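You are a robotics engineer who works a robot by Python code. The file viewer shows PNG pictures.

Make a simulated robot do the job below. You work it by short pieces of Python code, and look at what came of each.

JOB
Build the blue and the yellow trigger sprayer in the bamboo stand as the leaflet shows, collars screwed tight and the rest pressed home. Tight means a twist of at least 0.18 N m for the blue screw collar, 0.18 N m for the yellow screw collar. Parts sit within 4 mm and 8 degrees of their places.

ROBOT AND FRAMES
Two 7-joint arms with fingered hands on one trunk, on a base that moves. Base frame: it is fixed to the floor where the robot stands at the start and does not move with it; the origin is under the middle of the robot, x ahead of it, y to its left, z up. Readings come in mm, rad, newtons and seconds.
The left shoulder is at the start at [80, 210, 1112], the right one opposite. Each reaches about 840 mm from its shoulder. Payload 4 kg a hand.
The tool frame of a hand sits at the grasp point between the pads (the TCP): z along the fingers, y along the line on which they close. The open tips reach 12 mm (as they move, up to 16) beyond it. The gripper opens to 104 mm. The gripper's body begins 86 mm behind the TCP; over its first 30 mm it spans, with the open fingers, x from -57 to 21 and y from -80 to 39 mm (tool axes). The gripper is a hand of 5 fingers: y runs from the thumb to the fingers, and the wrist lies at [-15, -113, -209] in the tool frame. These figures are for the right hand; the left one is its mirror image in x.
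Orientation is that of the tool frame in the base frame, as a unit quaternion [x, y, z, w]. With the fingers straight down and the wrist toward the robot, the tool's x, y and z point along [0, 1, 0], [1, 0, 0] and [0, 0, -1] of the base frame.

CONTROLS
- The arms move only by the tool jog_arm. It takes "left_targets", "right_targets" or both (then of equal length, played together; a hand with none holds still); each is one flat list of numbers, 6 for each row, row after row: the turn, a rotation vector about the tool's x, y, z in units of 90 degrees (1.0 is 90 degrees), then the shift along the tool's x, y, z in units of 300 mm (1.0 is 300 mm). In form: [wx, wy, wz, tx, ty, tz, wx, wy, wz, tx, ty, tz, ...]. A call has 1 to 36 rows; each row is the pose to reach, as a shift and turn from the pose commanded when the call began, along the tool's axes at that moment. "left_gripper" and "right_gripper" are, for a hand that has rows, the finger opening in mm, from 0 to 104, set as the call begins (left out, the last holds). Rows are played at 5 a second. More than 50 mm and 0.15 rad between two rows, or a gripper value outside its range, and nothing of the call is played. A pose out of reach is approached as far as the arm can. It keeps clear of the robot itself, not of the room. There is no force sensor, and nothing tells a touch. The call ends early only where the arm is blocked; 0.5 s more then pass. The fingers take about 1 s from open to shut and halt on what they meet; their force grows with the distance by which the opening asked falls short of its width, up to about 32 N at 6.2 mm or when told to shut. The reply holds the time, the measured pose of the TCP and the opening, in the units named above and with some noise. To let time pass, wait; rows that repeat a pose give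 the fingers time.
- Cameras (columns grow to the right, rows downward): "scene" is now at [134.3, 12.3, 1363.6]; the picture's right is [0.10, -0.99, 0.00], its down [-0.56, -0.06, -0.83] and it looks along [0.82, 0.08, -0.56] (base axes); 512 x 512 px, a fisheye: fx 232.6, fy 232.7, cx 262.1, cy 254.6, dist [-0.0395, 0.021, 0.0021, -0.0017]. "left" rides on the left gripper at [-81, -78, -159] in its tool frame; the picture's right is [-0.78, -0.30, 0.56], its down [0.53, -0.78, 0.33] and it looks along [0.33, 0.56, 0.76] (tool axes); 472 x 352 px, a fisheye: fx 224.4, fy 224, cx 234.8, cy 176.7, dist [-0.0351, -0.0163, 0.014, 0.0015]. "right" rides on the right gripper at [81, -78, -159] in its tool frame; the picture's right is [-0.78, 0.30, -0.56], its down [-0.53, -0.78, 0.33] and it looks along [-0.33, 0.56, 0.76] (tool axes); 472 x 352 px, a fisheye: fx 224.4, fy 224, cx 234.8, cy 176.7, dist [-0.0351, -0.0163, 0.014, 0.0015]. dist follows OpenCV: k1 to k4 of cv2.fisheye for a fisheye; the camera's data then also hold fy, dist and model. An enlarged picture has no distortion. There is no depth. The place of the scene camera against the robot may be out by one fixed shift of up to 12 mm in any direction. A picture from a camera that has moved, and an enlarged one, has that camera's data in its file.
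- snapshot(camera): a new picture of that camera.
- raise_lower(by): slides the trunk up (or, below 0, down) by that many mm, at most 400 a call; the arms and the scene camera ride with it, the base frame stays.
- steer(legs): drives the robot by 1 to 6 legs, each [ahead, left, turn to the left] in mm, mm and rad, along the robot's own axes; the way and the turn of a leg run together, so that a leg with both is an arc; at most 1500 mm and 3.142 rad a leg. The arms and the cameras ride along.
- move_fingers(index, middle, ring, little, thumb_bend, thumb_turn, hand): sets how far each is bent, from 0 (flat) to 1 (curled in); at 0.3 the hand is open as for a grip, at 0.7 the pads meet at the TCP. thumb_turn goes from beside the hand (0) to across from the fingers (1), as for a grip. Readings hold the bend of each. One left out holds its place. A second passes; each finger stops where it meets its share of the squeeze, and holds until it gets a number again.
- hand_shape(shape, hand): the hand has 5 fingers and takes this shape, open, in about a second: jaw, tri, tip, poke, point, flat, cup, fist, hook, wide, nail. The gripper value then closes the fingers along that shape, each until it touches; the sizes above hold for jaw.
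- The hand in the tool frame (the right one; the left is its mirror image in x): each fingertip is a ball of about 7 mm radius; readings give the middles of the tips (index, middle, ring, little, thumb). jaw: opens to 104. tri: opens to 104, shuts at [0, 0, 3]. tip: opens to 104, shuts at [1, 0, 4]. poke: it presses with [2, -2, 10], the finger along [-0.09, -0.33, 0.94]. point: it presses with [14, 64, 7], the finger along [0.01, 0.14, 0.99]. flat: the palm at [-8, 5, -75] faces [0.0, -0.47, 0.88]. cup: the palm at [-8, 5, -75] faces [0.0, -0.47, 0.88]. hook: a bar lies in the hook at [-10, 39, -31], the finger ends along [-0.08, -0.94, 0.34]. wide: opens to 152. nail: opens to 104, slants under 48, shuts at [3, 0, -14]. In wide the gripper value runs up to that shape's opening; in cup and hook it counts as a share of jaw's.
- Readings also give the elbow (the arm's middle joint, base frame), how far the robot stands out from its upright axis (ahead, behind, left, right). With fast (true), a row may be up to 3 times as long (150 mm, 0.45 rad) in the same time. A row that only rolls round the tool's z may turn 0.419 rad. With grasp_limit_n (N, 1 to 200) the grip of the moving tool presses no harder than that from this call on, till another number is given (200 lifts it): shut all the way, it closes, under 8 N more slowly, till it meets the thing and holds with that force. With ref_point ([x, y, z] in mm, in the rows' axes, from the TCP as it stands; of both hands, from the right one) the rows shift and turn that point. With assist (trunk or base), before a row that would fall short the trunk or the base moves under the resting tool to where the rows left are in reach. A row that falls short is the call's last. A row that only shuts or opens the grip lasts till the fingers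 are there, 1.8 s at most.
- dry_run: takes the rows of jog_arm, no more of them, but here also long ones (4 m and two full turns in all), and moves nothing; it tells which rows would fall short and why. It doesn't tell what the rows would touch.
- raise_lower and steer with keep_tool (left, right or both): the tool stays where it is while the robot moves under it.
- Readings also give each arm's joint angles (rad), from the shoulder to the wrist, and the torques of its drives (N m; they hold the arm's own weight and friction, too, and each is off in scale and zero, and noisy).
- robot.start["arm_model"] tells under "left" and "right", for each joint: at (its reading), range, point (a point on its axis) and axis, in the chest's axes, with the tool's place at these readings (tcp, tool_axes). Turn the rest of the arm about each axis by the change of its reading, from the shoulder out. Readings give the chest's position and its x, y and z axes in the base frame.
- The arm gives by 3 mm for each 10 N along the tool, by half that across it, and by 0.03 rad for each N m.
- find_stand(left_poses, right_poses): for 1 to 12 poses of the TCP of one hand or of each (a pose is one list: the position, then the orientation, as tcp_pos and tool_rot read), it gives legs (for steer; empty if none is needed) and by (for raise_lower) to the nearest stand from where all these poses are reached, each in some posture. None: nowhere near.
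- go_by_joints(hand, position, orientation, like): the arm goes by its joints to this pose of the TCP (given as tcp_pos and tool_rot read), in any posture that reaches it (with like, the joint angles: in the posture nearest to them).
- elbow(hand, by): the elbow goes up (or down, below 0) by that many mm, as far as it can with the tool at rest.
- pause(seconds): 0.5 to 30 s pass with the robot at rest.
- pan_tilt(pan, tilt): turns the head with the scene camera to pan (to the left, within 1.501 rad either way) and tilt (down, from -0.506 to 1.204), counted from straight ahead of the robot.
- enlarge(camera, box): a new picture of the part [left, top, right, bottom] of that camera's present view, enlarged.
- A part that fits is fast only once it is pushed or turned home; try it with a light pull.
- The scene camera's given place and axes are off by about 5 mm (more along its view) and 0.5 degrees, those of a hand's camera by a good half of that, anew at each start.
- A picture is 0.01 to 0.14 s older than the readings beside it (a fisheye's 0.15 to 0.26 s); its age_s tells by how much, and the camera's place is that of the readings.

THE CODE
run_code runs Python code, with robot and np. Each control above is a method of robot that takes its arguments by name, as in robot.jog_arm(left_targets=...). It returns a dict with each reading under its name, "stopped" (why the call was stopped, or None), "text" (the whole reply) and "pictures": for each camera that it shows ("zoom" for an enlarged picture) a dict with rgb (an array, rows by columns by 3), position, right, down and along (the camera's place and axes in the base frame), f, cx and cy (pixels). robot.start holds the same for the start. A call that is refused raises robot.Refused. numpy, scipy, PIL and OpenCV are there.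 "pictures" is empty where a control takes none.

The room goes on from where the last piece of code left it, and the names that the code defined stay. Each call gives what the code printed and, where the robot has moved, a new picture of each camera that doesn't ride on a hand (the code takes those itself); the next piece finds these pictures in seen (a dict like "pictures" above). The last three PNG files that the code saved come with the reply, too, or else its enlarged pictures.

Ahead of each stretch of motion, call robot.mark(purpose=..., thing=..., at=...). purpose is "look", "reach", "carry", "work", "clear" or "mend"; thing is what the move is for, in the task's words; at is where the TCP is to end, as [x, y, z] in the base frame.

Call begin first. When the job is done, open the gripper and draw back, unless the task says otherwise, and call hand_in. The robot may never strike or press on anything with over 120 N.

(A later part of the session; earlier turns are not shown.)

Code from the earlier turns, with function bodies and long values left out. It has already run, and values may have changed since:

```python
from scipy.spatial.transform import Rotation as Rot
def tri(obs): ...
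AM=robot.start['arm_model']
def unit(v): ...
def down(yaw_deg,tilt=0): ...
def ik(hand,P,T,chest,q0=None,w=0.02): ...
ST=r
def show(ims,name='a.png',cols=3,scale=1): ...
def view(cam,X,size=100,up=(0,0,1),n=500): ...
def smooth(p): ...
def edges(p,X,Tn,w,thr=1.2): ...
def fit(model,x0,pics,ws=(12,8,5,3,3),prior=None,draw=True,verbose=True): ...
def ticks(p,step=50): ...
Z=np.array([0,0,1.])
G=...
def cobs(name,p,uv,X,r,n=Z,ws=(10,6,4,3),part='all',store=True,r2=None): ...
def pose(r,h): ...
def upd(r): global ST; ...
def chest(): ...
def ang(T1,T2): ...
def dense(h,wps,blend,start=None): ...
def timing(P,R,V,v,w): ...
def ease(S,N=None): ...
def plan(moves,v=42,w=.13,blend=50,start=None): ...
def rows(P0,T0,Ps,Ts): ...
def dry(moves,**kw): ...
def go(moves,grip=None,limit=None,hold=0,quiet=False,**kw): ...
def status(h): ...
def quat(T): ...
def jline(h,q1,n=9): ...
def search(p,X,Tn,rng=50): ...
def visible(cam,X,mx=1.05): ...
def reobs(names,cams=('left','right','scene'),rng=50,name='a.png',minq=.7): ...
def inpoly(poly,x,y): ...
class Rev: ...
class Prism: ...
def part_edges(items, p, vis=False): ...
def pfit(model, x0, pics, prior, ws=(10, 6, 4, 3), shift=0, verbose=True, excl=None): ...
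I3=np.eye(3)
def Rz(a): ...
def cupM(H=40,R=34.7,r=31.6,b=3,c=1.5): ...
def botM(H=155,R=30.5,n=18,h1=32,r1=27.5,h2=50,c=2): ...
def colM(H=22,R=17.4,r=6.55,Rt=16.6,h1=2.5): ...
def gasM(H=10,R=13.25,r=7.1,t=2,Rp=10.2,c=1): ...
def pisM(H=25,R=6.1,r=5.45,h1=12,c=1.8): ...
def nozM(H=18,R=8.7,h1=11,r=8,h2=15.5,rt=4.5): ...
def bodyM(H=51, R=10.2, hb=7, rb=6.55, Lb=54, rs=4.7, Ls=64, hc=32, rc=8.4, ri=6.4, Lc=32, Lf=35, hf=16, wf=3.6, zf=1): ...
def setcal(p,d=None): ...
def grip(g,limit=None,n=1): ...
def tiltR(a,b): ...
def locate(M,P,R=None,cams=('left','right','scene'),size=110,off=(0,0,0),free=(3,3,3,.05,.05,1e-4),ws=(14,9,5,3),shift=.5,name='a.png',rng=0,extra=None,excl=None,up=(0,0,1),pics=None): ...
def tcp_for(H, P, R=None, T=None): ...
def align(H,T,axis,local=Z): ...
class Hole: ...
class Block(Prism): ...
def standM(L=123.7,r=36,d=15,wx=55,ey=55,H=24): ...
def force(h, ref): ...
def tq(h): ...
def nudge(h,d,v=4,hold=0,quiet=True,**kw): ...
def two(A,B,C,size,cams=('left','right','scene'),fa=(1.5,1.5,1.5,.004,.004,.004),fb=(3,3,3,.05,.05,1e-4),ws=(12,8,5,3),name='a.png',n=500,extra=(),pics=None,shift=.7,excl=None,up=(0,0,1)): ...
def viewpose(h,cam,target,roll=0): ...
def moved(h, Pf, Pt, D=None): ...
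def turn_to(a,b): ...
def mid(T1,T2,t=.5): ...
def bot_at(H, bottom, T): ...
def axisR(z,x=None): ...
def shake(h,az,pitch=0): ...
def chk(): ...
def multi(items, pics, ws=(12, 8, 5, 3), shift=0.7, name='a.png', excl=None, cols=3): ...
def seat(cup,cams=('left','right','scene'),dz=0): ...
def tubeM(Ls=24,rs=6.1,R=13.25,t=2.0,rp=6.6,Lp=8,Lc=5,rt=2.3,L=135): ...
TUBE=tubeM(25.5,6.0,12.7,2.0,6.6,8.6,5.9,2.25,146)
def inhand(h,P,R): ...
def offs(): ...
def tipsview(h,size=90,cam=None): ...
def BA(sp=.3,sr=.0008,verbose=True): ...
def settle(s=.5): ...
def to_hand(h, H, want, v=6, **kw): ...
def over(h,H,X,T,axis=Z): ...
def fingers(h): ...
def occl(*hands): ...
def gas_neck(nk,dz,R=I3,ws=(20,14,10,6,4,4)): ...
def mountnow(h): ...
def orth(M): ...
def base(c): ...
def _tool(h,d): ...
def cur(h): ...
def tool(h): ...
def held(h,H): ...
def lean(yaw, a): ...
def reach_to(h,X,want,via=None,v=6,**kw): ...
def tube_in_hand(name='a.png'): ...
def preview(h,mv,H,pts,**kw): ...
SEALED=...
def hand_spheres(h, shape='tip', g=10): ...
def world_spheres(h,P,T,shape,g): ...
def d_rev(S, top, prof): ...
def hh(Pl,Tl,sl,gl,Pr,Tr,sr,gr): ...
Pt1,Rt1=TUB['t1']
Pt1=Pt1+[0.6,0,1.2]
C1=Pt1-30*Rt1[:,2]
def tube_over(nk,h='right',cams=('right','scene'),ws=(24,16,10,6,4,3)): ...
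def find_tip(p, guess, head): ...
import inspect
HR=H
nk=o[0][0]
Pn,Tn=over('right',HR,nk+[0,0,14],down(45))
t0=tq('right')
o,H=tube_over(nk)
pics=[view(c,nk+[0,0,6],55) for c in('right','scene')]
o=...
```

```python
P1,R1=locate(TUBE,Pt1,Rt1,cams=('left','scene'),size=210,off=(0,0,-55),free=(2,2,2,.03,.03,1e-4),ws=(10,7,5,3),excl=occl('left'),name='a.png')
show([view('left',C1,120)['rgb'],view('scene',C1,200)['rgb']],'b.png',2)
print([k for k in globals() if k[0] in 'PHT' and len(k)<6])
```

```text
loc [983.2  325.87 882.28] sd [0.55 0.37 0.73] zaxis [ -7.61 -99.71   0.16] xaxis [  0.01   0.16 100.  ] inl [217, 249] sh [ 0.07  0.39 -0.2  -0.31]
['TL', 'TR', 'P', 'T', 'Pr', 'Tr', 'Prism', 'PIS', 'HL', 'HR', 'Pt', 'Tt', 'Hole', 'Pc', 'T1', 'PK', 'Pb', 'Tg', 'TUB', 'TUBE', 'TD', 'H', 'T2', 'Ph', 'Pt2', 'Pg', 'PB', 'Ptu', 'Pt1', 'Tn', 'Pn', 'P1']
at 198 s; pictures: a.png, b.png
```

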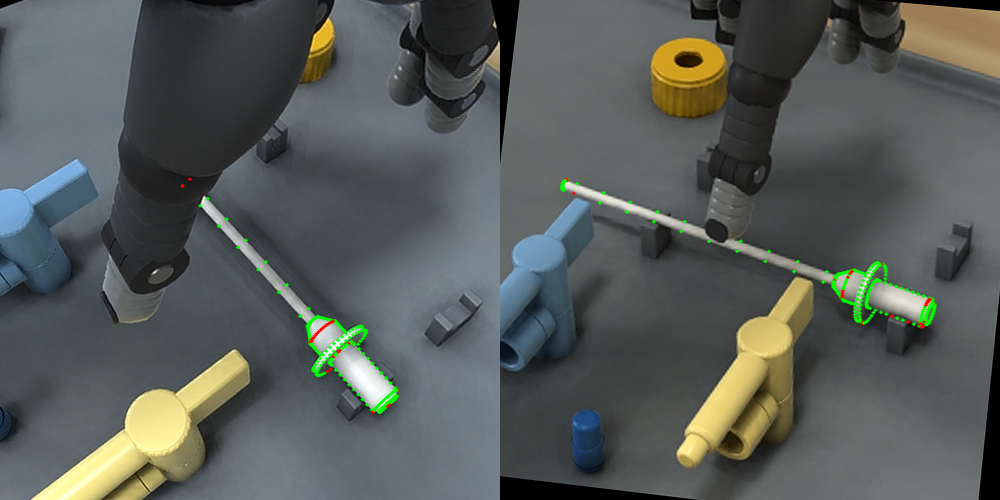

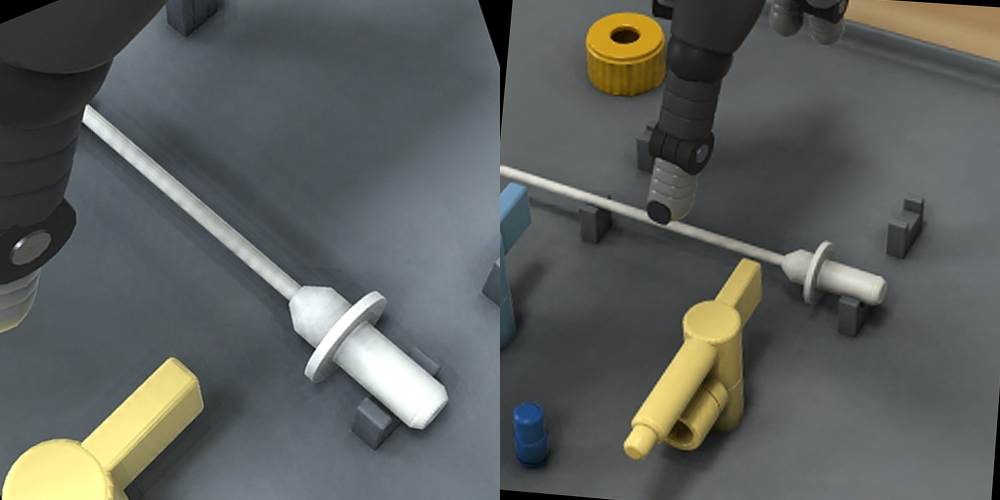

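```python
Pt1,Rt1=P1,R1
for k in ['Ph','TL','TR','Pr','Tr','T1','T2','Pt2','Pg','Tg','HL','PK']:
    print(k,globals()[k])
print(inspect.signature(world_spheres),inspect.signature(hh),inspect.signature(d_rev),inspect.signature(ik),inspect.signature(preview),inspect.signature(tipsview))
C1=Pt1-32*Rt1[:,2]
Tg=down(np.degrees(np.arctan2(-Rt1[0,2],-Rt1[1,2]))*-1);print(Tg)
Pg=C1-Tg@np.array([0,0,2.0]);print(Pg)
S=world_spheres('left',Pg,Tg,'tri',20);print(type(S),np.shape(S) if not isinstance(S,tuple) else [np.shape(s) for s in S])
```

```text
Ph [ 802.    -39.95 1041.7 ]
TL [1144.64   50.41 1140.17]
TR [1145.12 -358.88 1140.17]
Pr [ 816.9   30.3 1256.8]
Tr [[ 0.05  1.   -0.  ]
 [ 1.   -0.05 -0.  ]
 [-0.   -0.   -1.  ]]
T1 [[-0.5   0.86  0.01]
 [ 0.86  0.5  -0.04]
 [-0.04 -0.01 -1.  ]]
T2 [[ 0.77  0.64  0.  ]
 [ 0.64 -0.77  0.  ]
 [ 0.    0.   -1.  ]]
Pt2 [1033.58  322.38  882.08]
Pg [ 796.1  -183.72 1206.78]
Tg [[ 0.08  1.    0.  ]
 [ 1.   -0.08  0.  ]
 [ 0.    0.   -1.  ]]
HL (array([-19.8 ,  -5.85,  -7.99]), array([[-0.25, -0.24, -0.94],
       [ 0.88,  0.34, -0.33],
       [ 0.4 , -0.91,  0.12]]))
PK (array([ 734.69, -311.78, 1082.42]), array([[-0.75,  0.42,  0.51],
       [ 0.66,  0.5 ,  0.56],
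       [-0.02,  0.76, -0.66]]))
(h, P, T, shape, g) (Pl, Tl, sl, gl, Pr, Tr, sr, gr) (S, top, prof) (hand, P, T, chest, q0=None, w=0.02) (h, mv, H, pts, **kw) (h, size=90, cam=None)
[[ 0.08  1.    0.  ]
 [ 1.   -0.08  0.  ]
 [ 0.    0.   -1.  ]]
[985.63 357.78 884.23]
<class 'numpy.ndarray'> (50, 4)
at 198 s; pictures: none, as the robot has not moved
```

```python
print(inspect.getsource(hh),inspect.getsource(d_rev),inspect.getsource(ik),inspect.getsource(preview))
def d_box(S,c,R,half):
    q=np.abs((S[:,:3]-c)@R)-np.array(half);return (np.linalg.norm(np.maximum(q,0),axis=1)+np.minimum(q.max(1),0)-S[:,3]).min()
print('fin',d_box(S,np.array([930,338,907.]),Rz(-0.08) if abs(Rz(0.1)[0,1])>0.05 else Rz(-4.6),(18,4,9)), 'low',(S[:,2]-S[:,3]).min())
print(Rz(0.1))
# handover: left leans so the stem points up-right
for a in(45,-45):
    Tl=Tg@Rot.from_euler('y',a,degrees=True).as_matrix();print(a,'stem dir',Tl@(Tg.T@Rt1[:,2]),'tool z',Tl[:,2])
```

```text
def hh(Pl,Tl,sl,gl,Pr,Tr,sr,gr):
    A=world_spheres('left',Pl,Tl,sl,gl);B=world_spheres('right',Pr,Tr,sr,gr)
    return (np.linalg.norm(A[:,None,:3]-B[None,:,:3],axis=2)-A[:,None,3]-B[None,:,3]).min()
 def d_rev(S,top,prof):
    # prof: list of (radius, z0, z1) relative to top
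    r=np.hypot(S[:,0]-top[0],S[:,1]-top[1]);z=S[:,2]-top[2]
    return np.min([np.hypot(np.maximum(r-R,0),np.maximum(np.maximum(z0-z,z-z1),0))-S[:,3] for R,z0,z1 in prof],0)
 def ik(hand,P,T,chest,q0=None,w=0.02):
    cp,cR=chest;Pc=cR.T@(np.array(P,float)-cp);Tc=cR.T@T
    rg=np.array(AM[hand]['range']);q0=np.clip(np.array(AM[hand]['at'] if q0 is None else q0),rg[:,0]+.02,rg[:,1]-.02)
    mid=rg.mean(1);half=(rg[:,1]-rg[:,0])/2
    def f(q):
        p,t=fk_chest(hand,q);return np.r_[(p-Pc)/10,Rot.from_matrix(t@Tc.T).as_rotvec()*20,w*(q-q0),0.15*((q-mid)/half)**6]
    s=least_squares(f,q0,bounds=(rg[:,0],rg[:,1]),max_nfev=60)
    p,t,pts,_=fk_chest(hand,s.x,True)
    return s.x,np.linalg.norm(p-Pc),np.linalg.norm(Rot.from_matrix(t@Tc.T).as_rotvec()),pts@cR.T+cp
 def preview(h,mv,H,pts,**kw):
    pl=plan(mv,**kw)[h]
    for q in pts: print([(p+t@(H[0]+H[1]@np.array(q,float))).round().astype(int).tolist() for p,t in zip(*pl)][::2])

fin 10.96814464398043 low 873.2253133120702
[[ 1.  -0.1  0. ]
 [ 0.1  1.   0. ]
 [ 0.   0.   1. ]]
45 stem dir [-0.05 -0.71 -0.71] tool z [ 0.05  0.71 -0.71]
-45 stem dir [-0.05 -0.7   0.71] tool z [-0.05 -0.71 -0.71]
at 198 s; pictures: none, as the robot has not moved
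```

```python
Hg=(Tg.T@(Pt1-Pg),Tg.T@Rt1)
Tl=Tg@Rot.from_euler('y',-45,degrees=True).as_matrix();Fh=np.array([812,35,1180.])
Pl=Fh-Tl@Hg[0];ax=Tl@Hg[1][:,2]
Trh=turn_to(Z,ax)@down(45);Prh=Fh+15.5*ax-Trh@np.array([0,2,3.5])
print(Pl,Prh,'hh',hh(Pl,Tl,'tri',0,Prh,Trh,'tri',24),hh(Pl,Tl,'tri',42,Prh,Trh,'tri',0))
for h,P,T in(('left',Pl,Tl),('right',Prh,Trh),('right',Prh+45*ax,Trh)):
    q=ik(h,P,T,chest(),ST[h+'_joint angles']);print(h,q[0],q[1:3],'elbow',q[3][3])
print(AM['left']['range'])
```

```text
[ 813.83   58.94 1158.75] [ 809.6    20.65 1192.38] hh 23.886926013201162 38.70920956370444
left [ 0.51  1.45 -1.04  1.85  1.14 -1.25  1.5 ] (np.float64(0.0004815571543183071), np.float64(2.192581464544786e-06)) elbow [ 678.53  480.93 1141.18]
right [ 0.83  1.15 -0.76  1.74  1.75 -1.17  0.07] (np.float64(0.0003663401748690112), np.float64(1.182984924455725e-06)) elbow [ 561.81 -301.53 1050.83]
right [ 0.86  1.23 -0.69  1.67  1.85 -1.25  0.05] (np.float64(0.000157847585243823), np.float64(1.4857043237251018e-06)) elbow [ 561.47 -314.11 1072.56]
[[-1.8675, 1.8675], [-1.15192, 2.16421], [-2.56563, 2.56563], [0.03491, 2.56563], [-2.86234, 2.86234], [-2.00713, 2.00713], [-3.00197, 3.00197]]
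at 198 s; pictures: none, as the robot has not moved
```

```python
robot.mark(purpose='clear',thing='dip tube for the yellow bottle',at=[float(x) for x in Prh+50*ax])
grip({'right':26,'left':20},limit=200)
p,T=cur('right')
robot.mark(purpose='reach',thing='dip tube for the blue bottle',at=[float(x) for x in Pg])
go({'right':[(p+[0,0,45],T,16),(p+[5,40,130],mid(T,Trh,.3)),(Prh+55*ax,Trh)],'left':[(Pg+[0,0,25],Tg),(Pg,Tg,8)]},blend=30)
settle()
P1,R1=locate(TUBE,Pt1,Rt1,cams=('left','scene'),size=110,off=(0,0,-15),free=(1,1,1,.01,.01,1e-4),ws=(8,5,3),excl=occl('left'),name='a.png')
inhand('left',P1-32*R1[:,2],R1);print(ST['left_fingertips'])
```

```text
right t 199.7 open 26.8 tips [[8.3, 19.4, 4.3], [-8.4, 22.4, 2.8], [-23.7, -6.9, -54.6], [-36.3, -8.9, -62.3], [0.2, -21.4, 2.9]] at [793.7, -164.7, 1041.3]
left t 199.7 open 19.4 tips [[-7.7, 17.1, 4.4], [8.5, 16.9, 4.4], [25.4, -6.8, -55.1], [36.8, -8.4, -61.3], [-0.2, -17.7, 3.0]] at [986.8, 358.6, 958.9]
right t 202.3 rows 10 at [ 808.38  -19.67 1225.53] err [ 1.74 -1.61 -5.8 ] rot [-5.9   7.26  6.12] open 25.8
left t 202.3 rows 10 at [986.46 357.21 885.11] err [ 0.83 -0.57  0.88] rot [ 2.7  -2.45 -1.77] open 19.4
loc [983.42 325.98 882.79] sd [0.38 0.33 0.38] zaxis [ -7.54 -99.72  -0.04] xaxis [ -0.    -0.04 100.  ] inl [187, 182] sh [ 0.23 -0.3  -0.18  0.2 ]
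 in hand [ 0.53 -0.85  2.28] z [-100.      0.25   -0.24] x [   0.24    0.21 -100.  ]
[[-7.7, 17.1, 4.4], [8.5, 16.9, 4.4], [25.4, -6.8, -55.1], [36.8, -8.4, -61.3], [-0.2, -17.7, 3.0]]
at 203 s; pictures: scene, a.png
```

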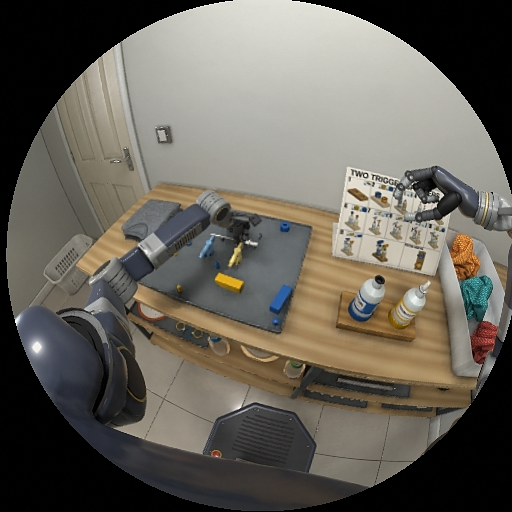

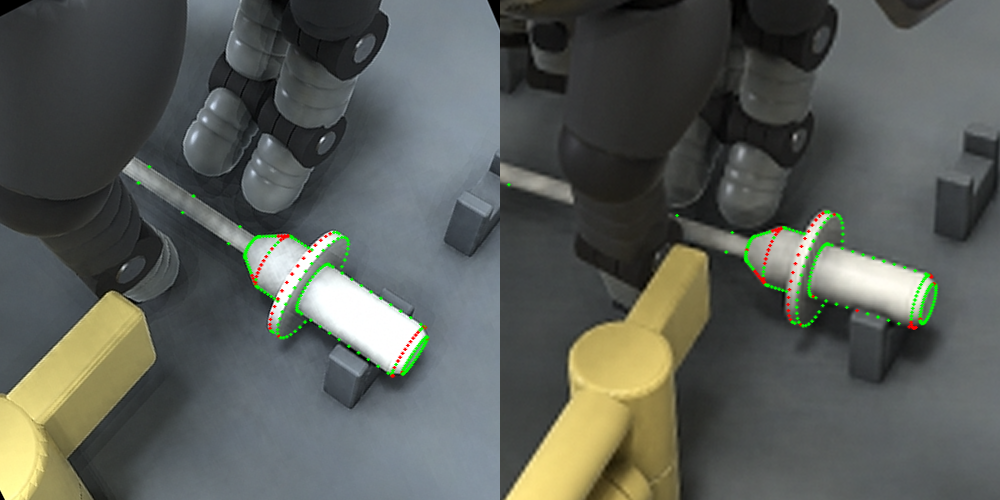

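```python
grip({'left':0},limit=6)
HL=inhand('left',P1,R1)
robot.mark(purpose='carry',thing='dip tube for the blue bottle',at=[float(x) for x in Pl])
show([view('left',C1,110)['rgb'],view('scene',C1,110)['rgb']],'a.png',2)
```

```text
left t 204.3 open 0.1 tips [[-9.3, 6.8, 4.1], [9.6, 7.9, 4.2], [25.4, -7.0, -58.3], [36.2, -7.8, -65.3], [0.1, -5.4, 3.4]] at [987.8, 357.8, 884.9]
 in hand [-31.49  -0.79   2.32] z [-100.      0.23   -0.24] x [   0.24    0.23 -100.  ]
at 204 s; pictures: scene, a.png
```

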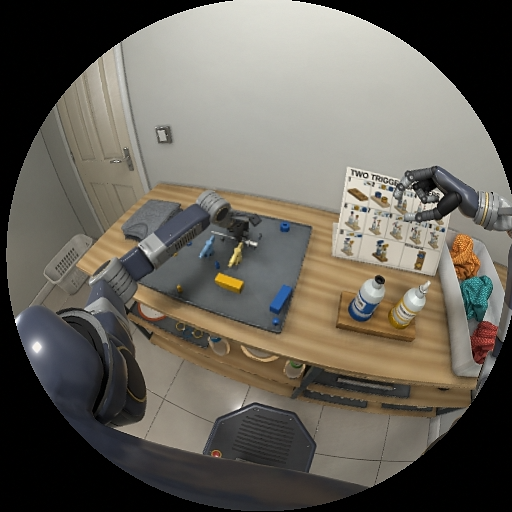

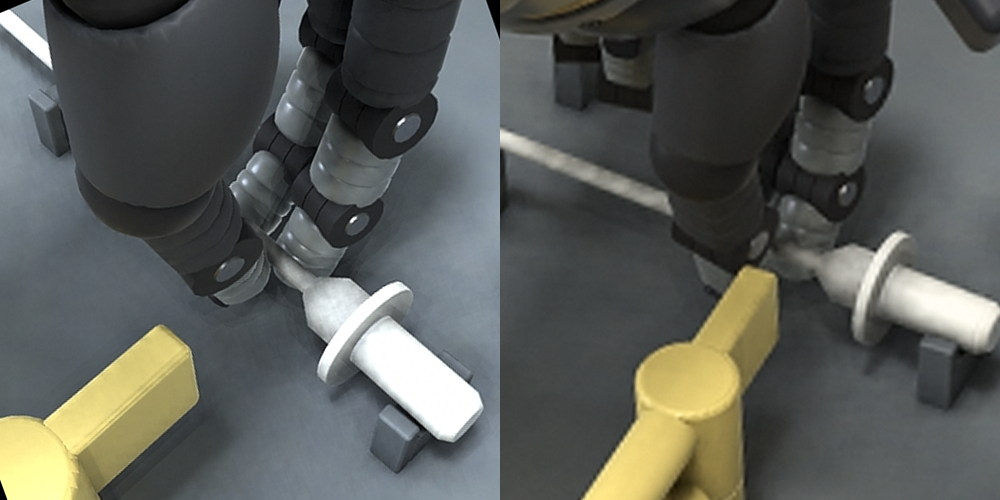

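```python
p,T=cur('left')
go({'left':[(p+[0,0,20],T,8),(p+[-3,-4,70],T,20)]},blend=10)
settle()
P,R=held('left',HL)
P,R=locate(TUBE,P,R,cams=('left','scene'),size=210,off=(0,0,-55),free=(2,2,2,.05,.05,1e-4),ws=(16,10,7,5,3),excl=occl('left'),name='a.png')
H=inhand('left',P,R)
```

```text
left t 206.2 rows 7 at [983.98 354.48 954.4 ] err [ 0.32  1.17 -0.81] rot [-1.39  0.04  2.29] open 0.1
loc [978.83 323.28 954.14] sd [0.71 0.43 0.86] zaxis [ -7.66 -99.34  -8.54] xaxis [-0.62 -8.51 99.64] inl [50, 62] sh [ 0.97  0.64 -1.28 -0.26]
 in hand [-31.5   -2.73  -0.01] z [-99.65  -0.16   8.39] x [ -8.39   0.23 -99.65]
at 207 s; pictures: scene, a.png
```

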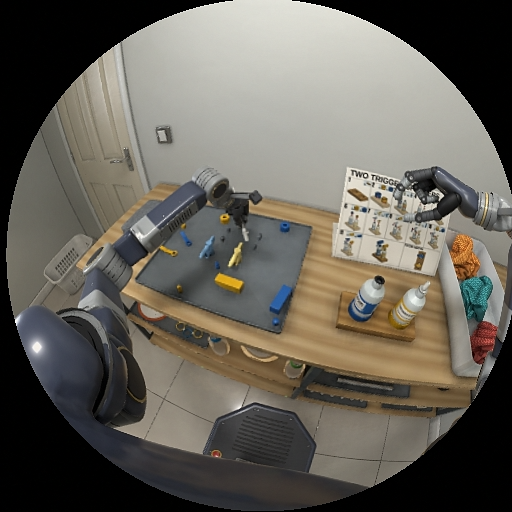

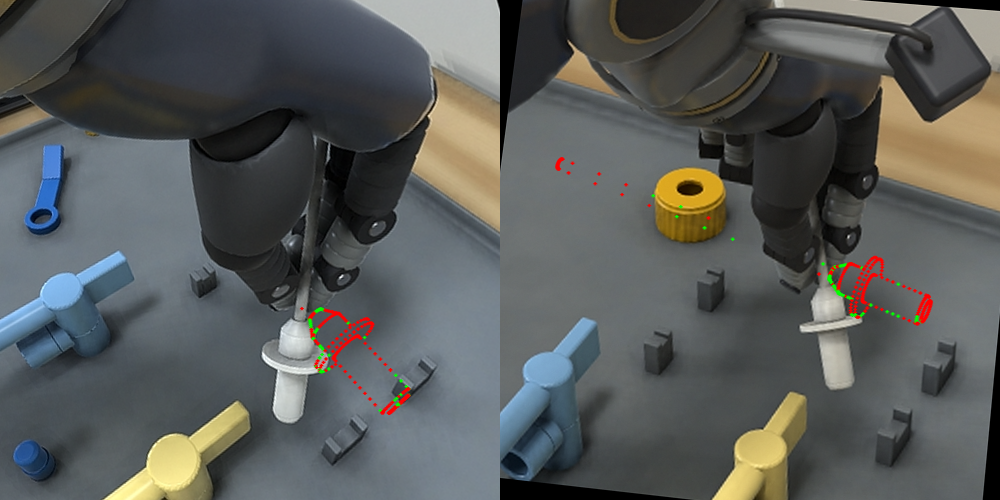

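```python
pl,ps=locate.pics
top=tri([(pl,(288,418)),(ps,(340,383))]);fl=tri([(pl,(293,356)),(ps,(330,324))]);print(top,fl)
a=unit(top[0]-fl[0]);print(a)
R0=turn_to(Z,a)
P,R=locate(TUBE,fl[0]-a,R0,cams=('left','scene'),size=110,off=(0,0,-15),free=(2,2,2,.05,.05,1e-4),ws=(16,10,7,5,3),excl=occl('left'),name='a.png')
H=inhand('left',P,R);print(ST['left_fingertips'],ST['left_opening'])
for s in(0,32,60,90,120,146): print(s,H[0]-s*H[1][:,2])
show([view('left',P+[0,0,40],260)['rgb'],view('scene',P+[0,0,40],260)['rgb'],view('right',P+[0,0,40],260)['rgb']],'b.png',3)
```

```text
(array([955.88, 324.33, 919.67]), [0.7, 0.7]) (array([969.16, 335.38, 937.63]), [0.2, 0.2])
[-0.53 -0.44 -0.72]
loc [969.58 335.48 939.4 ] sd [0.48 0.38 0.57] zaxis [-48.12 -38.35 -78.83] xaxis [ -6.12 -88.23  46.66] inl [184, 178] sh [ 0.13 -0.27 -0.07  0.31]
 in hand [-20.06 -12.91  14.73] z [-41.99 -45.25  78.67] x [-88.38   0.66 -46.79]
[[-9.6, 2.9, 2.9], [8.0, 6.7, 3.8], [24.0, -5.2, -61.9], [35.9, -6.3, -67.2], [0.0, -3.3, 2.4]] 0.1
0 [-20.06 -12.91  14.73]
32 [ -6.63   1.57 -10.45]
60 [  5.13  14.24 -32.47]
90 [ 17.73  27.82 -56.08]
120 [ 30.32  41.39 -79.68]
146 [  41.24   53.16 -100.13]
at 207 s; pictures: a.png, b.png
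```

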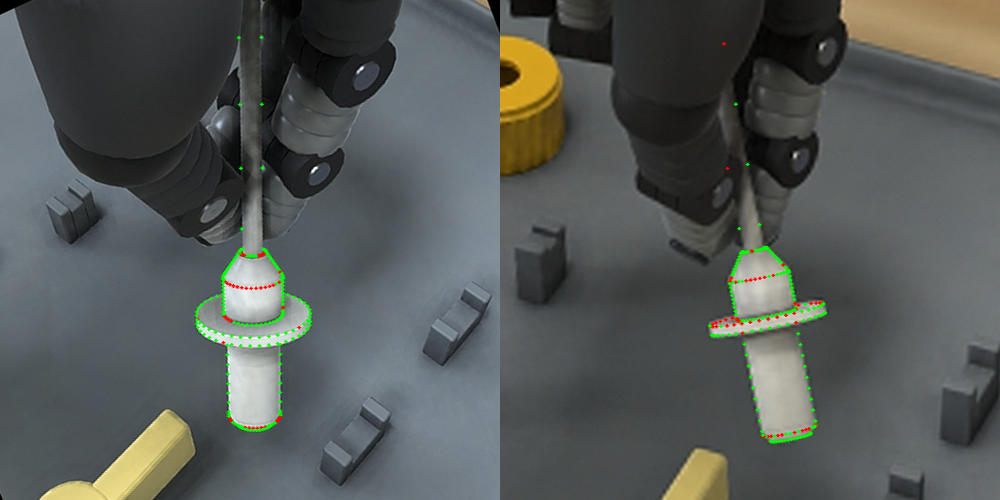

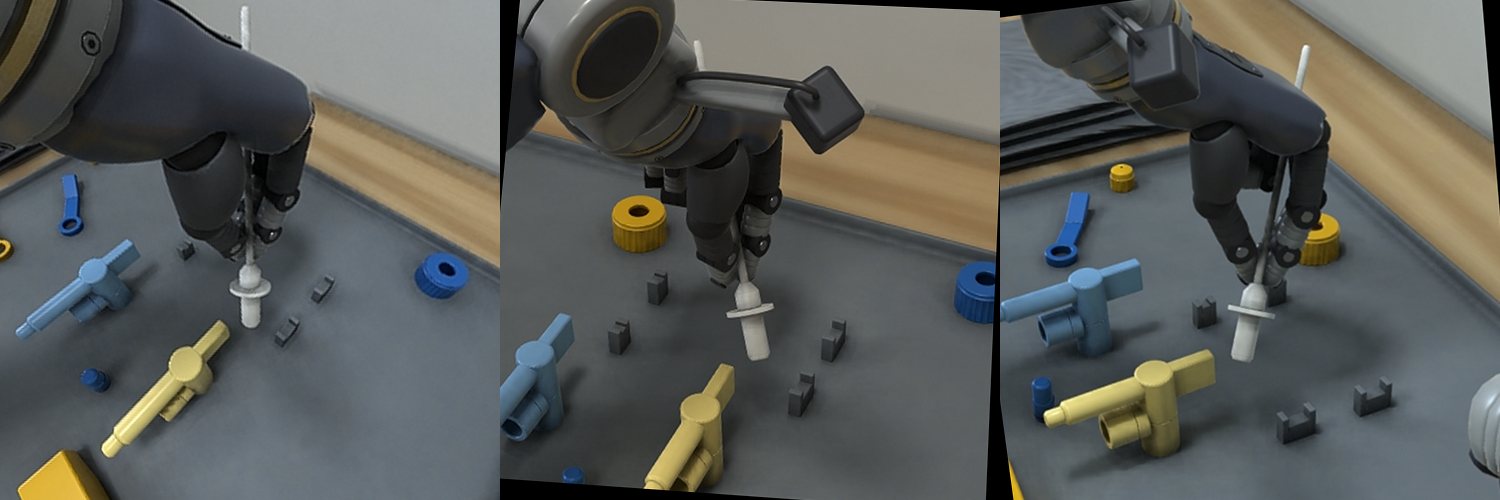

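```python
HL=H
for a in(-70,-80):
  Tl=Tg@Rot.from_euler('y',a,degrees=True).as_matrix();Fh=np.array([875,125,1135.])
  Pl=Fh-Tl@HL[0];ax=Tl@HL[1][:,2];print(a,'ax',ax,'Pl',Pl)
  q=ik('left',Pl,Tl,chest(),ST['left_joint angles']);print('left',q[0],np.round(q[1:3],3),'elbow',q[3][3])
  for yaw in(45,20,0):
    Trh=turn_to(Z,ax)@down(yaw);Prh=Fh+15.5*ax-Trh@np.array([0,2,3.5])
    print(' yaw',yaw,'hh',hh(Pl,Tl,'tri',0,Prh,Trh,'tri',24),hh(Pl,Tl,'tri',30,Prh,Trh,'tri',0))
    for P in(Prh,Prh+140*ax):
        q=ik('right',P,Trh,chest(),ST['right_joint angles']);print('  right',q[0],np.round(q[1:3],3),'elbow',q[3][3])
print(cur('right'),ST['right_joint angles'])
```

```text
-70 ax [-0.52 -0.85  0.13] Pl [ 889.45  144.66 1121.19]
left [ 0.7   0.9  -0.84  1.69  1.34 -1.01  0.92] [0. 0.] elbow [594.71 482.02 990.84]
 yaw 45 hh 27.11749815054687 17.02116281061001
  right [ 0.21  0.34 -0.37  1.71  1.94 -0.62 -1.19] [0. 0.] elbow [ 482.38 -116.67  897.31]
  right [ 0.72  0.22 -0.44  1.94  1.94 -0.97 -0.93] [0. 0.] elbow [ 431.88 -127.41  889.28]
 yaw 20 hh 26.57066228241061 19.17628289684711
  right [ 0.52  0.34 -0.84  1.88  1.27 -0.24 -0.16] [0. 0.] elbow [ 469.06 -147.43  898.64]
  right [ 0.9   0.12 -0.65  2.12  1.56 -0.78 -0.3 ] [0. 0.] elbow [ 404.97 -111.05  886.23]
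 yaw 0 hh 25.400518109640423 20.47061876615473
  right [ 0.28  0.3  -0.63  1.99  0.36 -0.44  0.93] [0.01 0.  ] elbow [ 467.56 -122.49  894.29]
  right [ 0.87  0.11 -0.66  2.26  1.1  -0.8   0.37] [0. 0.] elbow [ 403.54 -108.61  886.05]
-80 ax [-0.52 -0.81  0.28] Pl [ 889.24  141.95 1117.8 ]
left [ 0.71  0.78 -0.83  1.67  1.44 -0.9   0.83] [0. 0.] elbow [573.2  466.42 963.7 ]
 yaw 45 hh 27.3727595737376 17.286950434567768
  right [ 0.51  0.47 -0.73  1.8   1.67 -0.53 -0.83] [0. 0.] elbow [ 501.05 -164.52  912.06]
  right [ 0.85  0.4  -0.59  2.03  1.74 -0.92 -0.64] [0. 0.] elbow [ 457.92 -174.09  903.06]
 yaw 20 hh 26.337230286132623 19.564740786382696
  right [ 0.41  0.39 -0.7   1.95  0.82 -0.47  0.24] [0. 0.] elbow [ 486.87 -143.75  902.55]
  right [ 0.92  0.34 -0.7   2.2   1.27 -0.82  0.09] [0. 0.] elbow [ 442.16 -166.55  898.32]
 yaw 0 hh 25.204557235087485 20.47195659541798
  right [ 0.34  0.42 -0.71  2.04  0.26 -0.67  1.04] [0.01 0.  ] elbow [ 499.38 -141.14  906.04]
  right [ 0.82  0.38 -0.65  2.32  0.86 -0.96  0.73] [0. 0.] elbow [ 456.57 -169.74  901.53]
(array([ 807.07,  -19.39, 1225.6 ]), array([[-0.72,  0.69,  0.04],
       [ 0.52,  0.49,  0.7 ],
       [ 0.46,  0.53, -0.71]])) [0.881, 1.244, -0.684, 1.665, 1.876, -1.274, 0.049]
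at 207 s; pictures: none, as the robot has not moved
```

```python
Tl=Tg@Rot.from_euler('y',-78,degrees=True).as_matrix();Fh=np.array([875,125,1140.])
Pl=Fh-Tl@HL[0];ax=Tl@HL[1][:,2]
Trh=turn_to(Z,ax)@down(30);Prh=Fh+15.5*ax-Trh@np.array([0,2,3.5])
p,T=cur('left')
mv={'left':[(p+[0,-3,35],mid(T,Tl,.25),20),(p+[-20,-45,110],mid(T,Tl,.8),28),(Pl,Tl,32)],'right':[(Prh+55*ax,Trh)]}
preview('left',mv,HL,[(0,0,27),(0,0,-146)],blend=30)
pl=plan(mv,blend=30);print(min(hh(a,b,'tri',0,c,d,'tri',26) for a,b,c,d in zip(*pl['left'],*pl['right'])))
r=dry(mv,blend=30)
```

```text
[[956, 322, 927], [955, 311, 963], [949, 294, 1001], [942, 278, 1039], [929, 251, 1080], [904, 197, 1105], [880, 143, 1129], [861, 103, 1147]]
[[1040, 397, 1058], [1041, 417, 1069], [1037, 423, 1075], [1031, 421, 1075], [1019, 399, 1077], [994, 344, 1086], [969, 287, 1096], [950, 245, 1104]]
78.43843382609377
15 rows: every row is in reach
left fingertips at the last pose, as now bent (base frame): [[893.0, 138.0, 1132.0], [895.0, 140.0, 1115.0], [888.0, 209.0, 1112.0], [888.0, 216.0, 1102.0], [886.0, 141.0, 1123.0]]
right fingertips at the last pose, as now bent (base frame): [[843.0, 72.0, 1176.0], [854.0, 63.0, 1168.0], [821.0, 7.0, 1152.0], [824.0, -5.0, 1147.0], [827.0, 70.0, 1138.0]]
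at 207 s; pictures: scene
```

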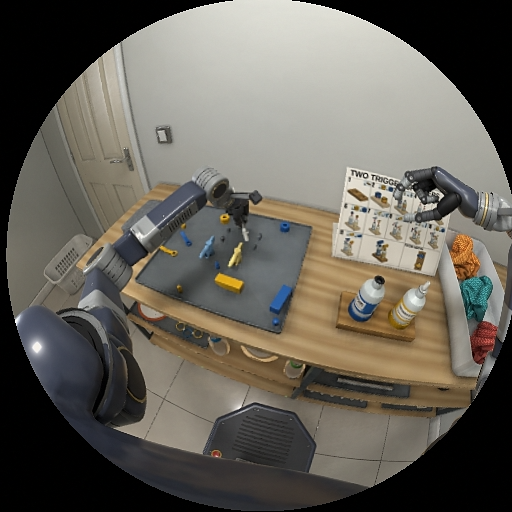

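```python
robot.mark(purpose='carry',thing='dip tube for the blue bottle',at=[float(x) for x in Pl])
go(mv,blend=30)
settle()
P,R=held('left',HL)
P,R=locate(TUBE,P,R,cams=('left','right','scene'),size=120,off=(0,0,-10),free=(2,2,2,.05,.05,1e-4),ws=(20,14,10,7,5,3),excl=occl('left','right'),name='a.png')
H=inhand('left',P,R)
```

```text
left t 210.8 rows 15 at [ 889.62  143.87 1122.75] err [ 0.33  1.33 -0.69] rot [-3.17  1.86 -6.84] open 0.1
right t 210.8 rows 15 at [ 836.41   66.2  1156.57] err [ 0.65  1.74 -0.01] rot [ 5.02  2.81 -2.63] open 25.8
loc [ 875.33  126.64 1141.  ] sd [0.39 0.33 0.32] zaxis [-51.76 -81.45  26.21] xaxis [ 3.7  28.47 95.79] inl [183, 132, 165] sh [-0.21  0.83  0.12 -1.26  0.37  0.45]
 in hand [-21.54 -12.84  14.27] z [-43.09 -44.87  78.29] x [-87.88   1.18 -47.7 ]
at 211 s; pictures: scene, a.png
```

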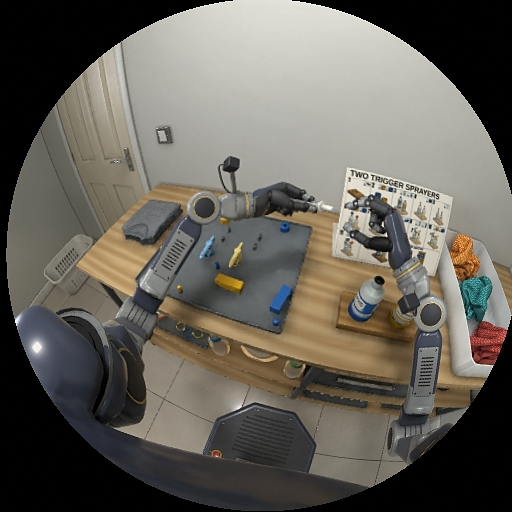

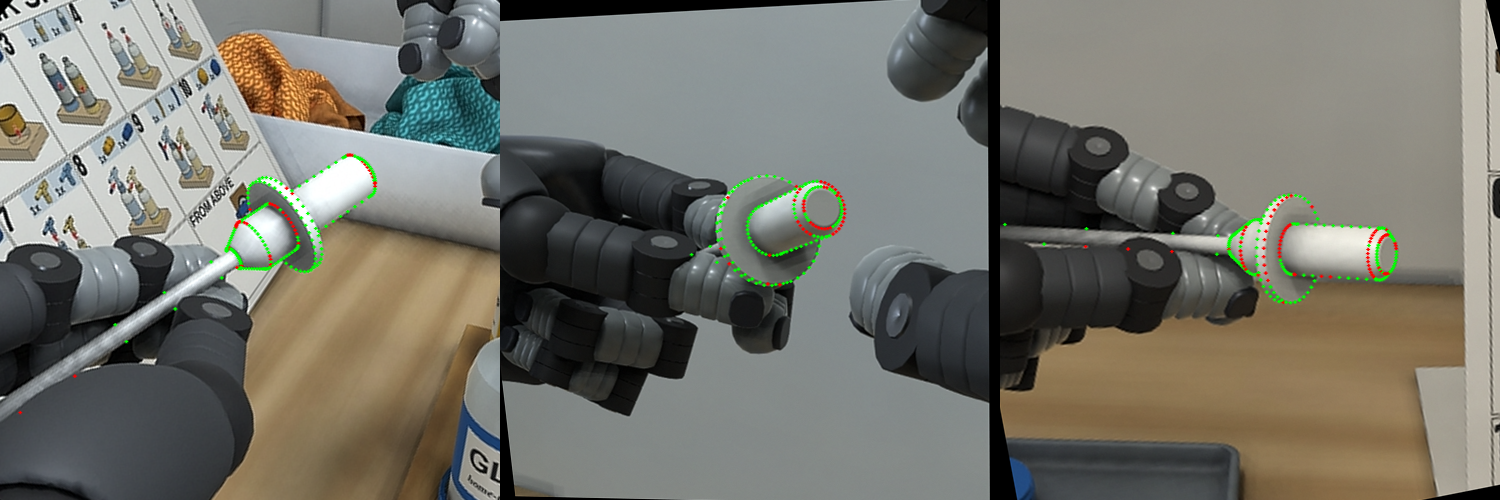

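```python
HL=H;ax=R[:,2];Fh=P
Trh=turn_to(Z,ax)@down(30);Prh=Fh+14.5*ax-Trh@np.array([0.5,2,3.5])
robot.mark(purpose='reach',thing='dip tube for the blue bottle',at=[float(x) for x in Prh])
go({'right':[(Prh+25*ax,Trh,18),(Prh,Trh,9)]},blend=10)
settle()
P,R=locate(TUBE,P,R,cams=('left','right','scene'),size=100,off=(0,0,5),free=(1,1,1,.02,.02,1e-4),ws=(10,7,5,3),excl=occl('left','right'),name='a.png')
inhand('right',P+14.5*R[:,2],R);print(ST['right_fingertips'])
```

```text
right t 212.8 rows 6 at [ 864.9   110.41 1142.29] err [-0.43 -1.39 -1.5 ] rot [-2.08  0.77  3.96] open 25.8
loc [ 875.45  126.3  1140.71] sd [0.36 0.3  0.31] zaxis [-51.34 -81.84  25.81] xaxis [ 3.45 28.08 95.91] inl [167, 136, 158] sh [-0.24  0.9   0.44 -1.    0.15  0.38]
 in hand [1.18 3.22 4.83] z [  -0.53   -0.41 -100.  ] x [56.57 82.46 -0.64]
[[7.8, 20.8, 4.2], [-8.8, 20.2, 3.9], [-23.7, -6.9, -54.6], [-36.3, -8.9, -62.3], [0.2, -21.4, 2.9]]
at 213 s; pictures: scene, a.png
```

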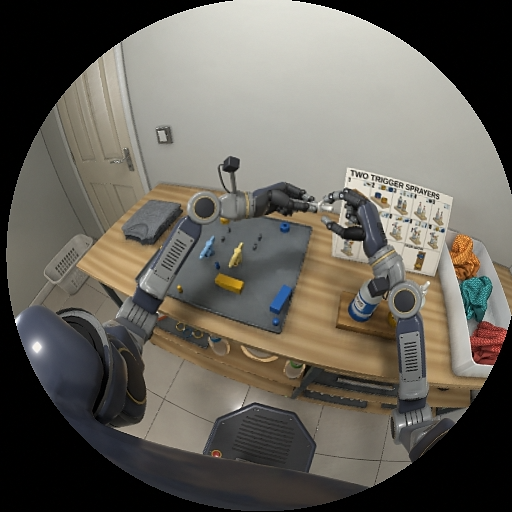

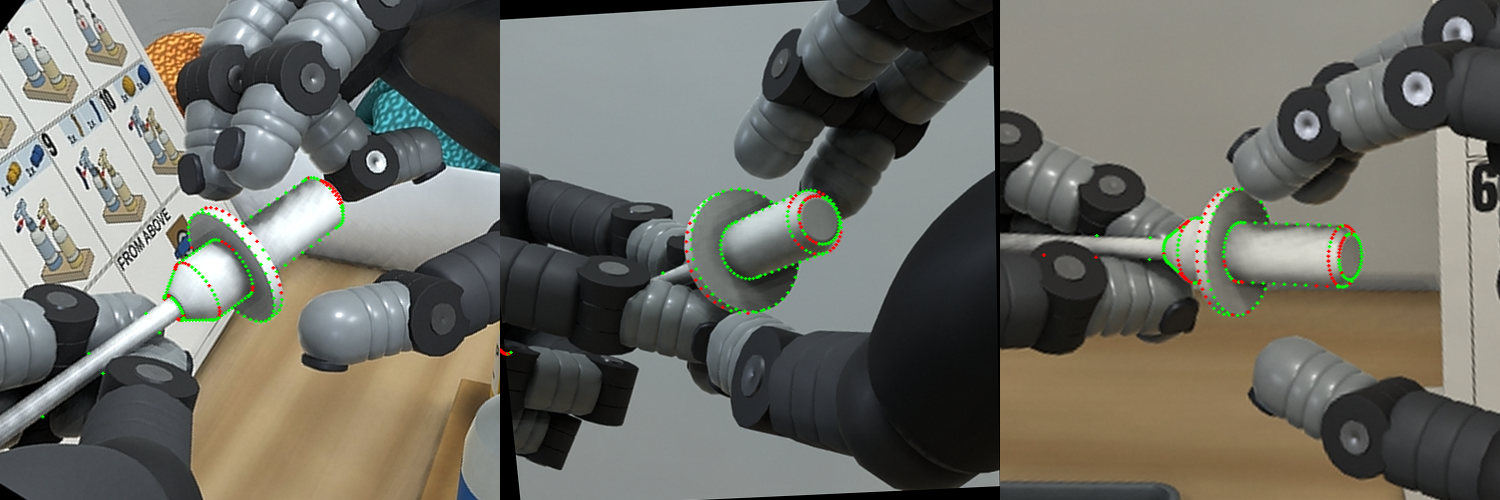

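```python
grip({'right':0},limit=6)
grip({'left':26},limit=200)
P,R=locate(TUBE,P,R,cams=('left','right','scene'),size=100,off=(0,0,5),free=(2,2,2,.05,.05,1e-4),ws=(16,10,7,5,3),excl=occl('left','right'),name='a.png')
HR=inhand('right',P,R);H=inhand('left',P,R)
S=world_spheres('left',*cur('left'),'tri',26)
for s in range(10,150,15):
    X=P-s*R[:,2];d=np.linalg.norm(S[:,:3]-X,axis=1)-S[:,3];print(s,H[0]-s*H[1][:,2],round(d.min(),1),d.argmin())
show([view(c,P-70*R[:,2],220)['rgb'] for c in('left','right','scene')],'b.png',3)
```

```text
right t 214.8 open 1.5 tips [[10.3, 9.2, 3.1], [-7.6, 6.7, 4.0], [-24.7, -6.2, -59.3], [-35.0, -7.6, -66.3], [-0.5, -10.2, 2.9]] at [865.2, 110.6, 1142.4]
left t 216.0 open 25.7 tips [[-9.4, 20.6, 4.6], [9.8, 19.7, 3.7], [24.8, -7.1, -55.1], [37.1, -8.4, -62.0], [0.0, -20.9, 2.3]] at [889.3, 142.8, 1124.2]
loc [ 874.35  126.56 1139.14] sd [0.39 0.32 0.32] zaxis [-53.32 -81.01  24.4 ] xaxis [ 2.83 27.11 96.21] inl [151, 92, 144] sh [-0.27  0.82  0.21 -0.8   0.32  0.32]
 in hand [ 1.48  1.37 19.33] z [  0.66  -2.63 -99.96] x [56.59 82.43 -1.79]
 in hand [-19.81 -13.83  14.88] z [-41.22 -46.48  78.36] x [-88.61   0.42 -46.35]
10 [-15.69  -9.19   7.04] 15.5 43
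25 [-9.5  -2.22 -4.71] 18.9 43
40 [ -3.32   4.76 -16.47] 19.8 19
55 [  2.86  11.73 -28.22] 14.9 34
70 [  9.04  18.7  -39.97] 9.2 33
85 [ 15.23  25.67 -51.73] 2.5 32
100 [ 21.41  32.64 -63.48] -0.2 32
115 [ 27.59  39.61 -75.24] -4.9 31
130 [ 33.78  46.58 -86.99] -1.1 16
145 [ 39.96  53.55 -98.75] 7.1 16
at 216 s; pictures: scene, a.png, b.png
```

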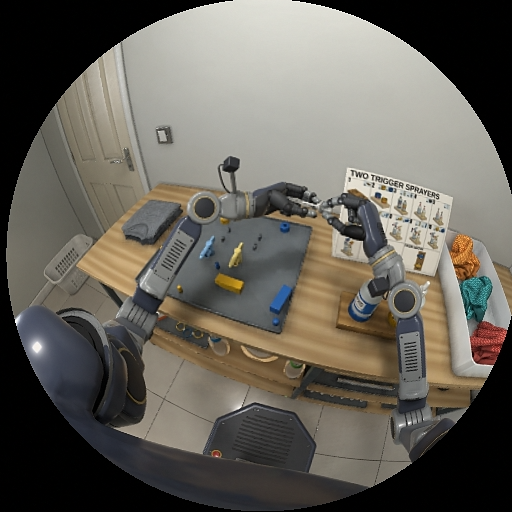

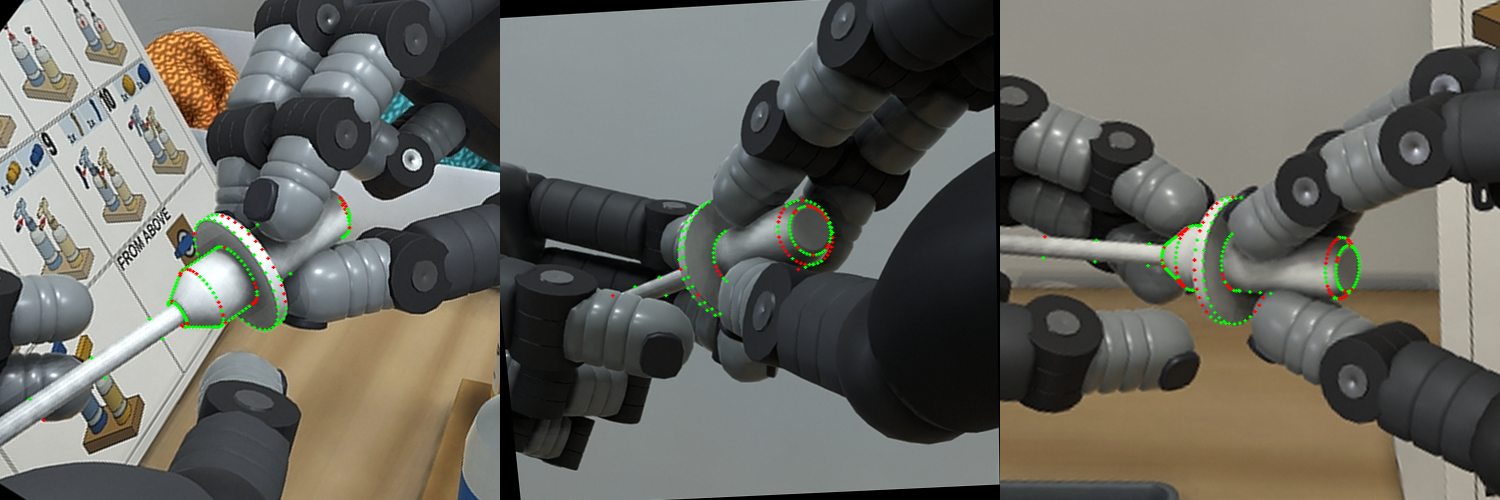

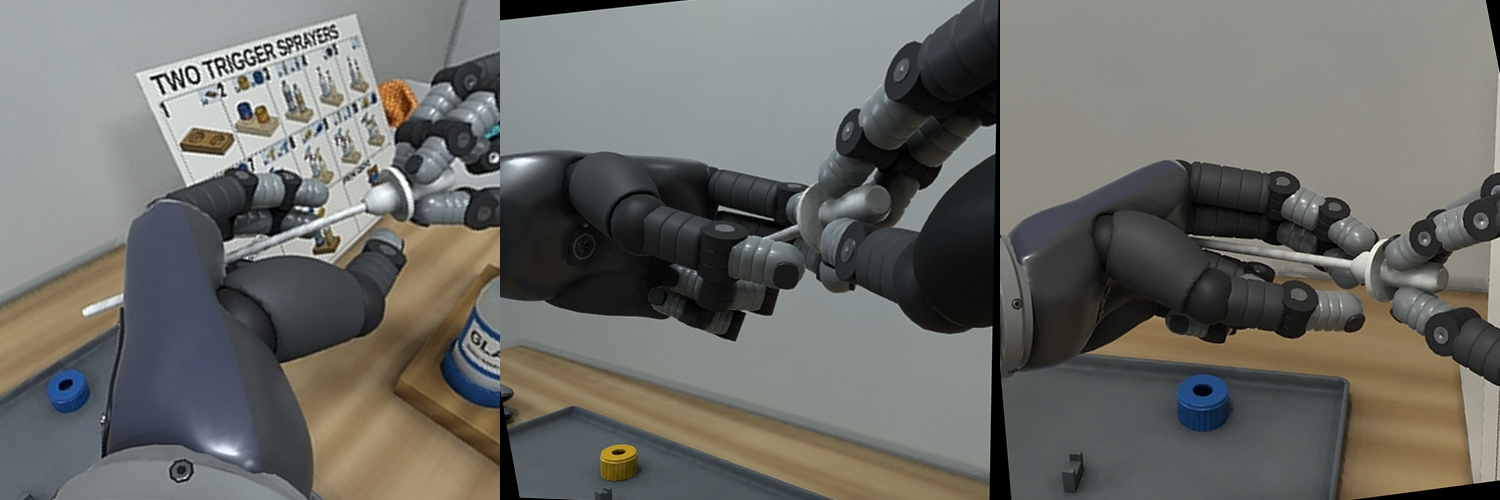

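```python
ax=R[:,2];pl_,Tl=cur('left');pr_,Tr=cur('right')
robot.mark(purpose='clear',thing='dip tube for the blue bottle',at=[float(x) for x in pl_-95*ax])
go({'left':[(pl_-35*ax,Tl,9),(pl_-95*ax,Tl,18)],'right':[(pr_+20*ax,Tr,6),(pr_+55*ax,Tr,11)]},blend=10)
settle()
P,R=held('right',HR)
P,R=locate(TUBE,P,R,cams=('left','right','scene'),size=200,off=(0,0,-60),free=(2,2,2,.05,.05,1e-4),ws=(20,14,10,7,5,3),excl=occl('left','right'),name='a.png')
H=inhand('right',P,R)
```

```text
left t 218.2 rows 9 at [ 939.24  220.72 1100.78] err [-1.06 -0.2   1.19] rot [-0.35 -0.9  -0.06] open 26.1
right t 218.2 rows 9 at [ 835.74   66.57 1155.65] err [ 0.37  1.11 -0.17] rot [-0.96  1.56 -0.76] open 1.6
loc [ 844.     82.04 1152.68] sd [0.4  0.3  0.31] zaxis [-51.81 -81.02  27.43] xaxis [ 4.45 29.47 95.46] inl [160, 130, 213] sh [-0.01 -0.02 -0.23 -0.23  0.2   0.2 ]
 in hand [ 1.99  1.1  17.29] z [  0.87   0.54 -99.99] x [56.57 82.46  0.94]
at 219 s; pictures: scene, a.png
```

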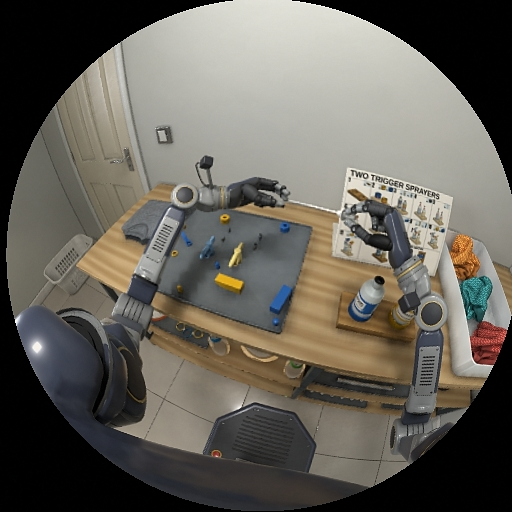

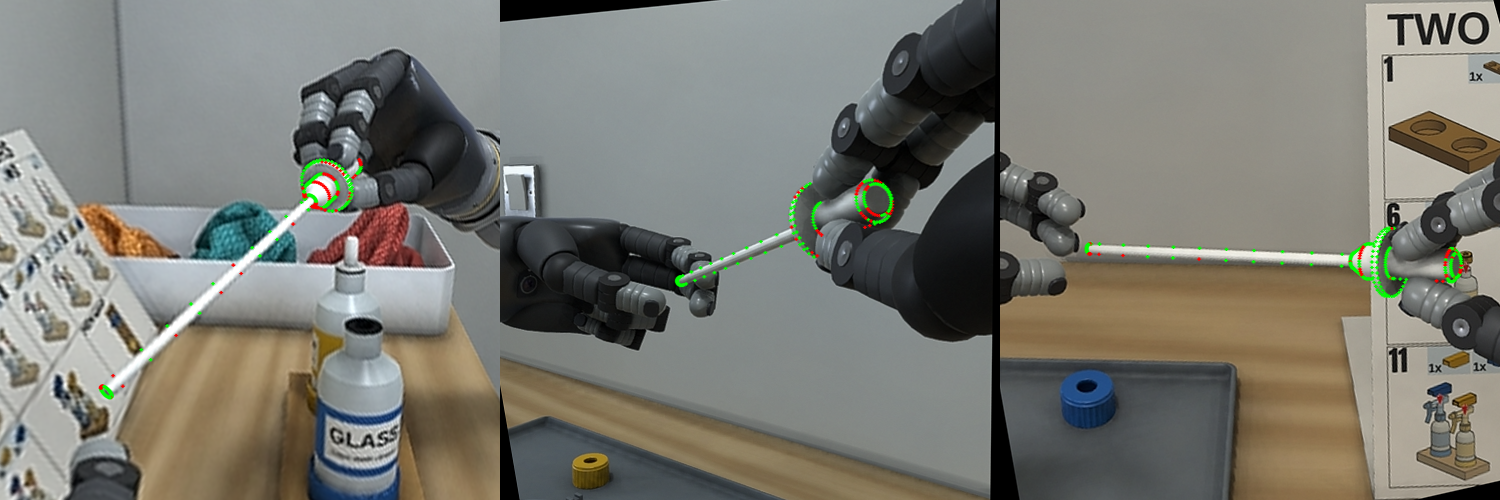

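```python
HR=H
nk,_=locate(SEALED,G['nB'],I3,size=70,free=(2,2,1.5,.005,.005,1e-4),ws=(14,9,5,3),name='b.png',excl=occl('left','right'))
Pn,Tn=over('right',HR,nk+[0,0,156],down(35))
p,T=cur('right')
mv={'right':[((p+Pn)/2+[0,0,14],mid(T,Tn,.5)),(Pn+[0,0,6],Tn),(Pn,Tn,6)]}
preview('right',mv,HR,[(0,0,-146)],blend=20)
robot.mark(purpose='carry',thing='dip tube for the blue bottle',at=[float(x) for x in Pn-[0,0,154]])
go(mv,blend=20);settle()
o,H=tube_over(nk,cams=('right','scene','left'))
```

```text
loc [ 801.81  -40.4  1024.97] sd [0.39 0.45 0.43] zaxis [ -0.06  -0.29 100.  ] xaxis [100.    -0.     0.06] inl [170, 160] sh [-0.15  0.18  0.17  0.07]
[[916, 193, 1106], [898, 156, 1083], [877, 112, 1065], [852, 62, 1050], [825, 7, 1041], [802, -40, 1038]]
right t 221.4 rows 12 at [ 800.4   -43.57 1200.08] err [-1.65 -0.72  1.85] rot [ 4.05  1.51 -1.17] open 1.6
0 [ 801.32  -39.95 1025.71] z [  0.03  -0.33 100.  ] x [100.     0.    -0.03] rel [0. 0. 0.] sd [0.26 0.29 0.28]
1 [ 799.61  -40.61 1182.55] z [  0.63   0.21 100.  ] x [35.23 93.59 -0.42] rel [ -1.71  -0.66 156.84] sd [0.3  0.29 0.28]
inl [179, 161, 175, 136, 158, 93] sh [-0.05 -0.71  0.31  0.11  0.62  1.1  -0.16 -0.61  0.11  0.6   0.26 -1.2 ]
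 in hand [ 2.65  0.61 17.66] z [  1.09   1.4  -99.98] x [56.56 82.45  1.77]
tip [-2.64 -0.96 10.85]
at 222 s; pictures: scene, b.png, a.png
```

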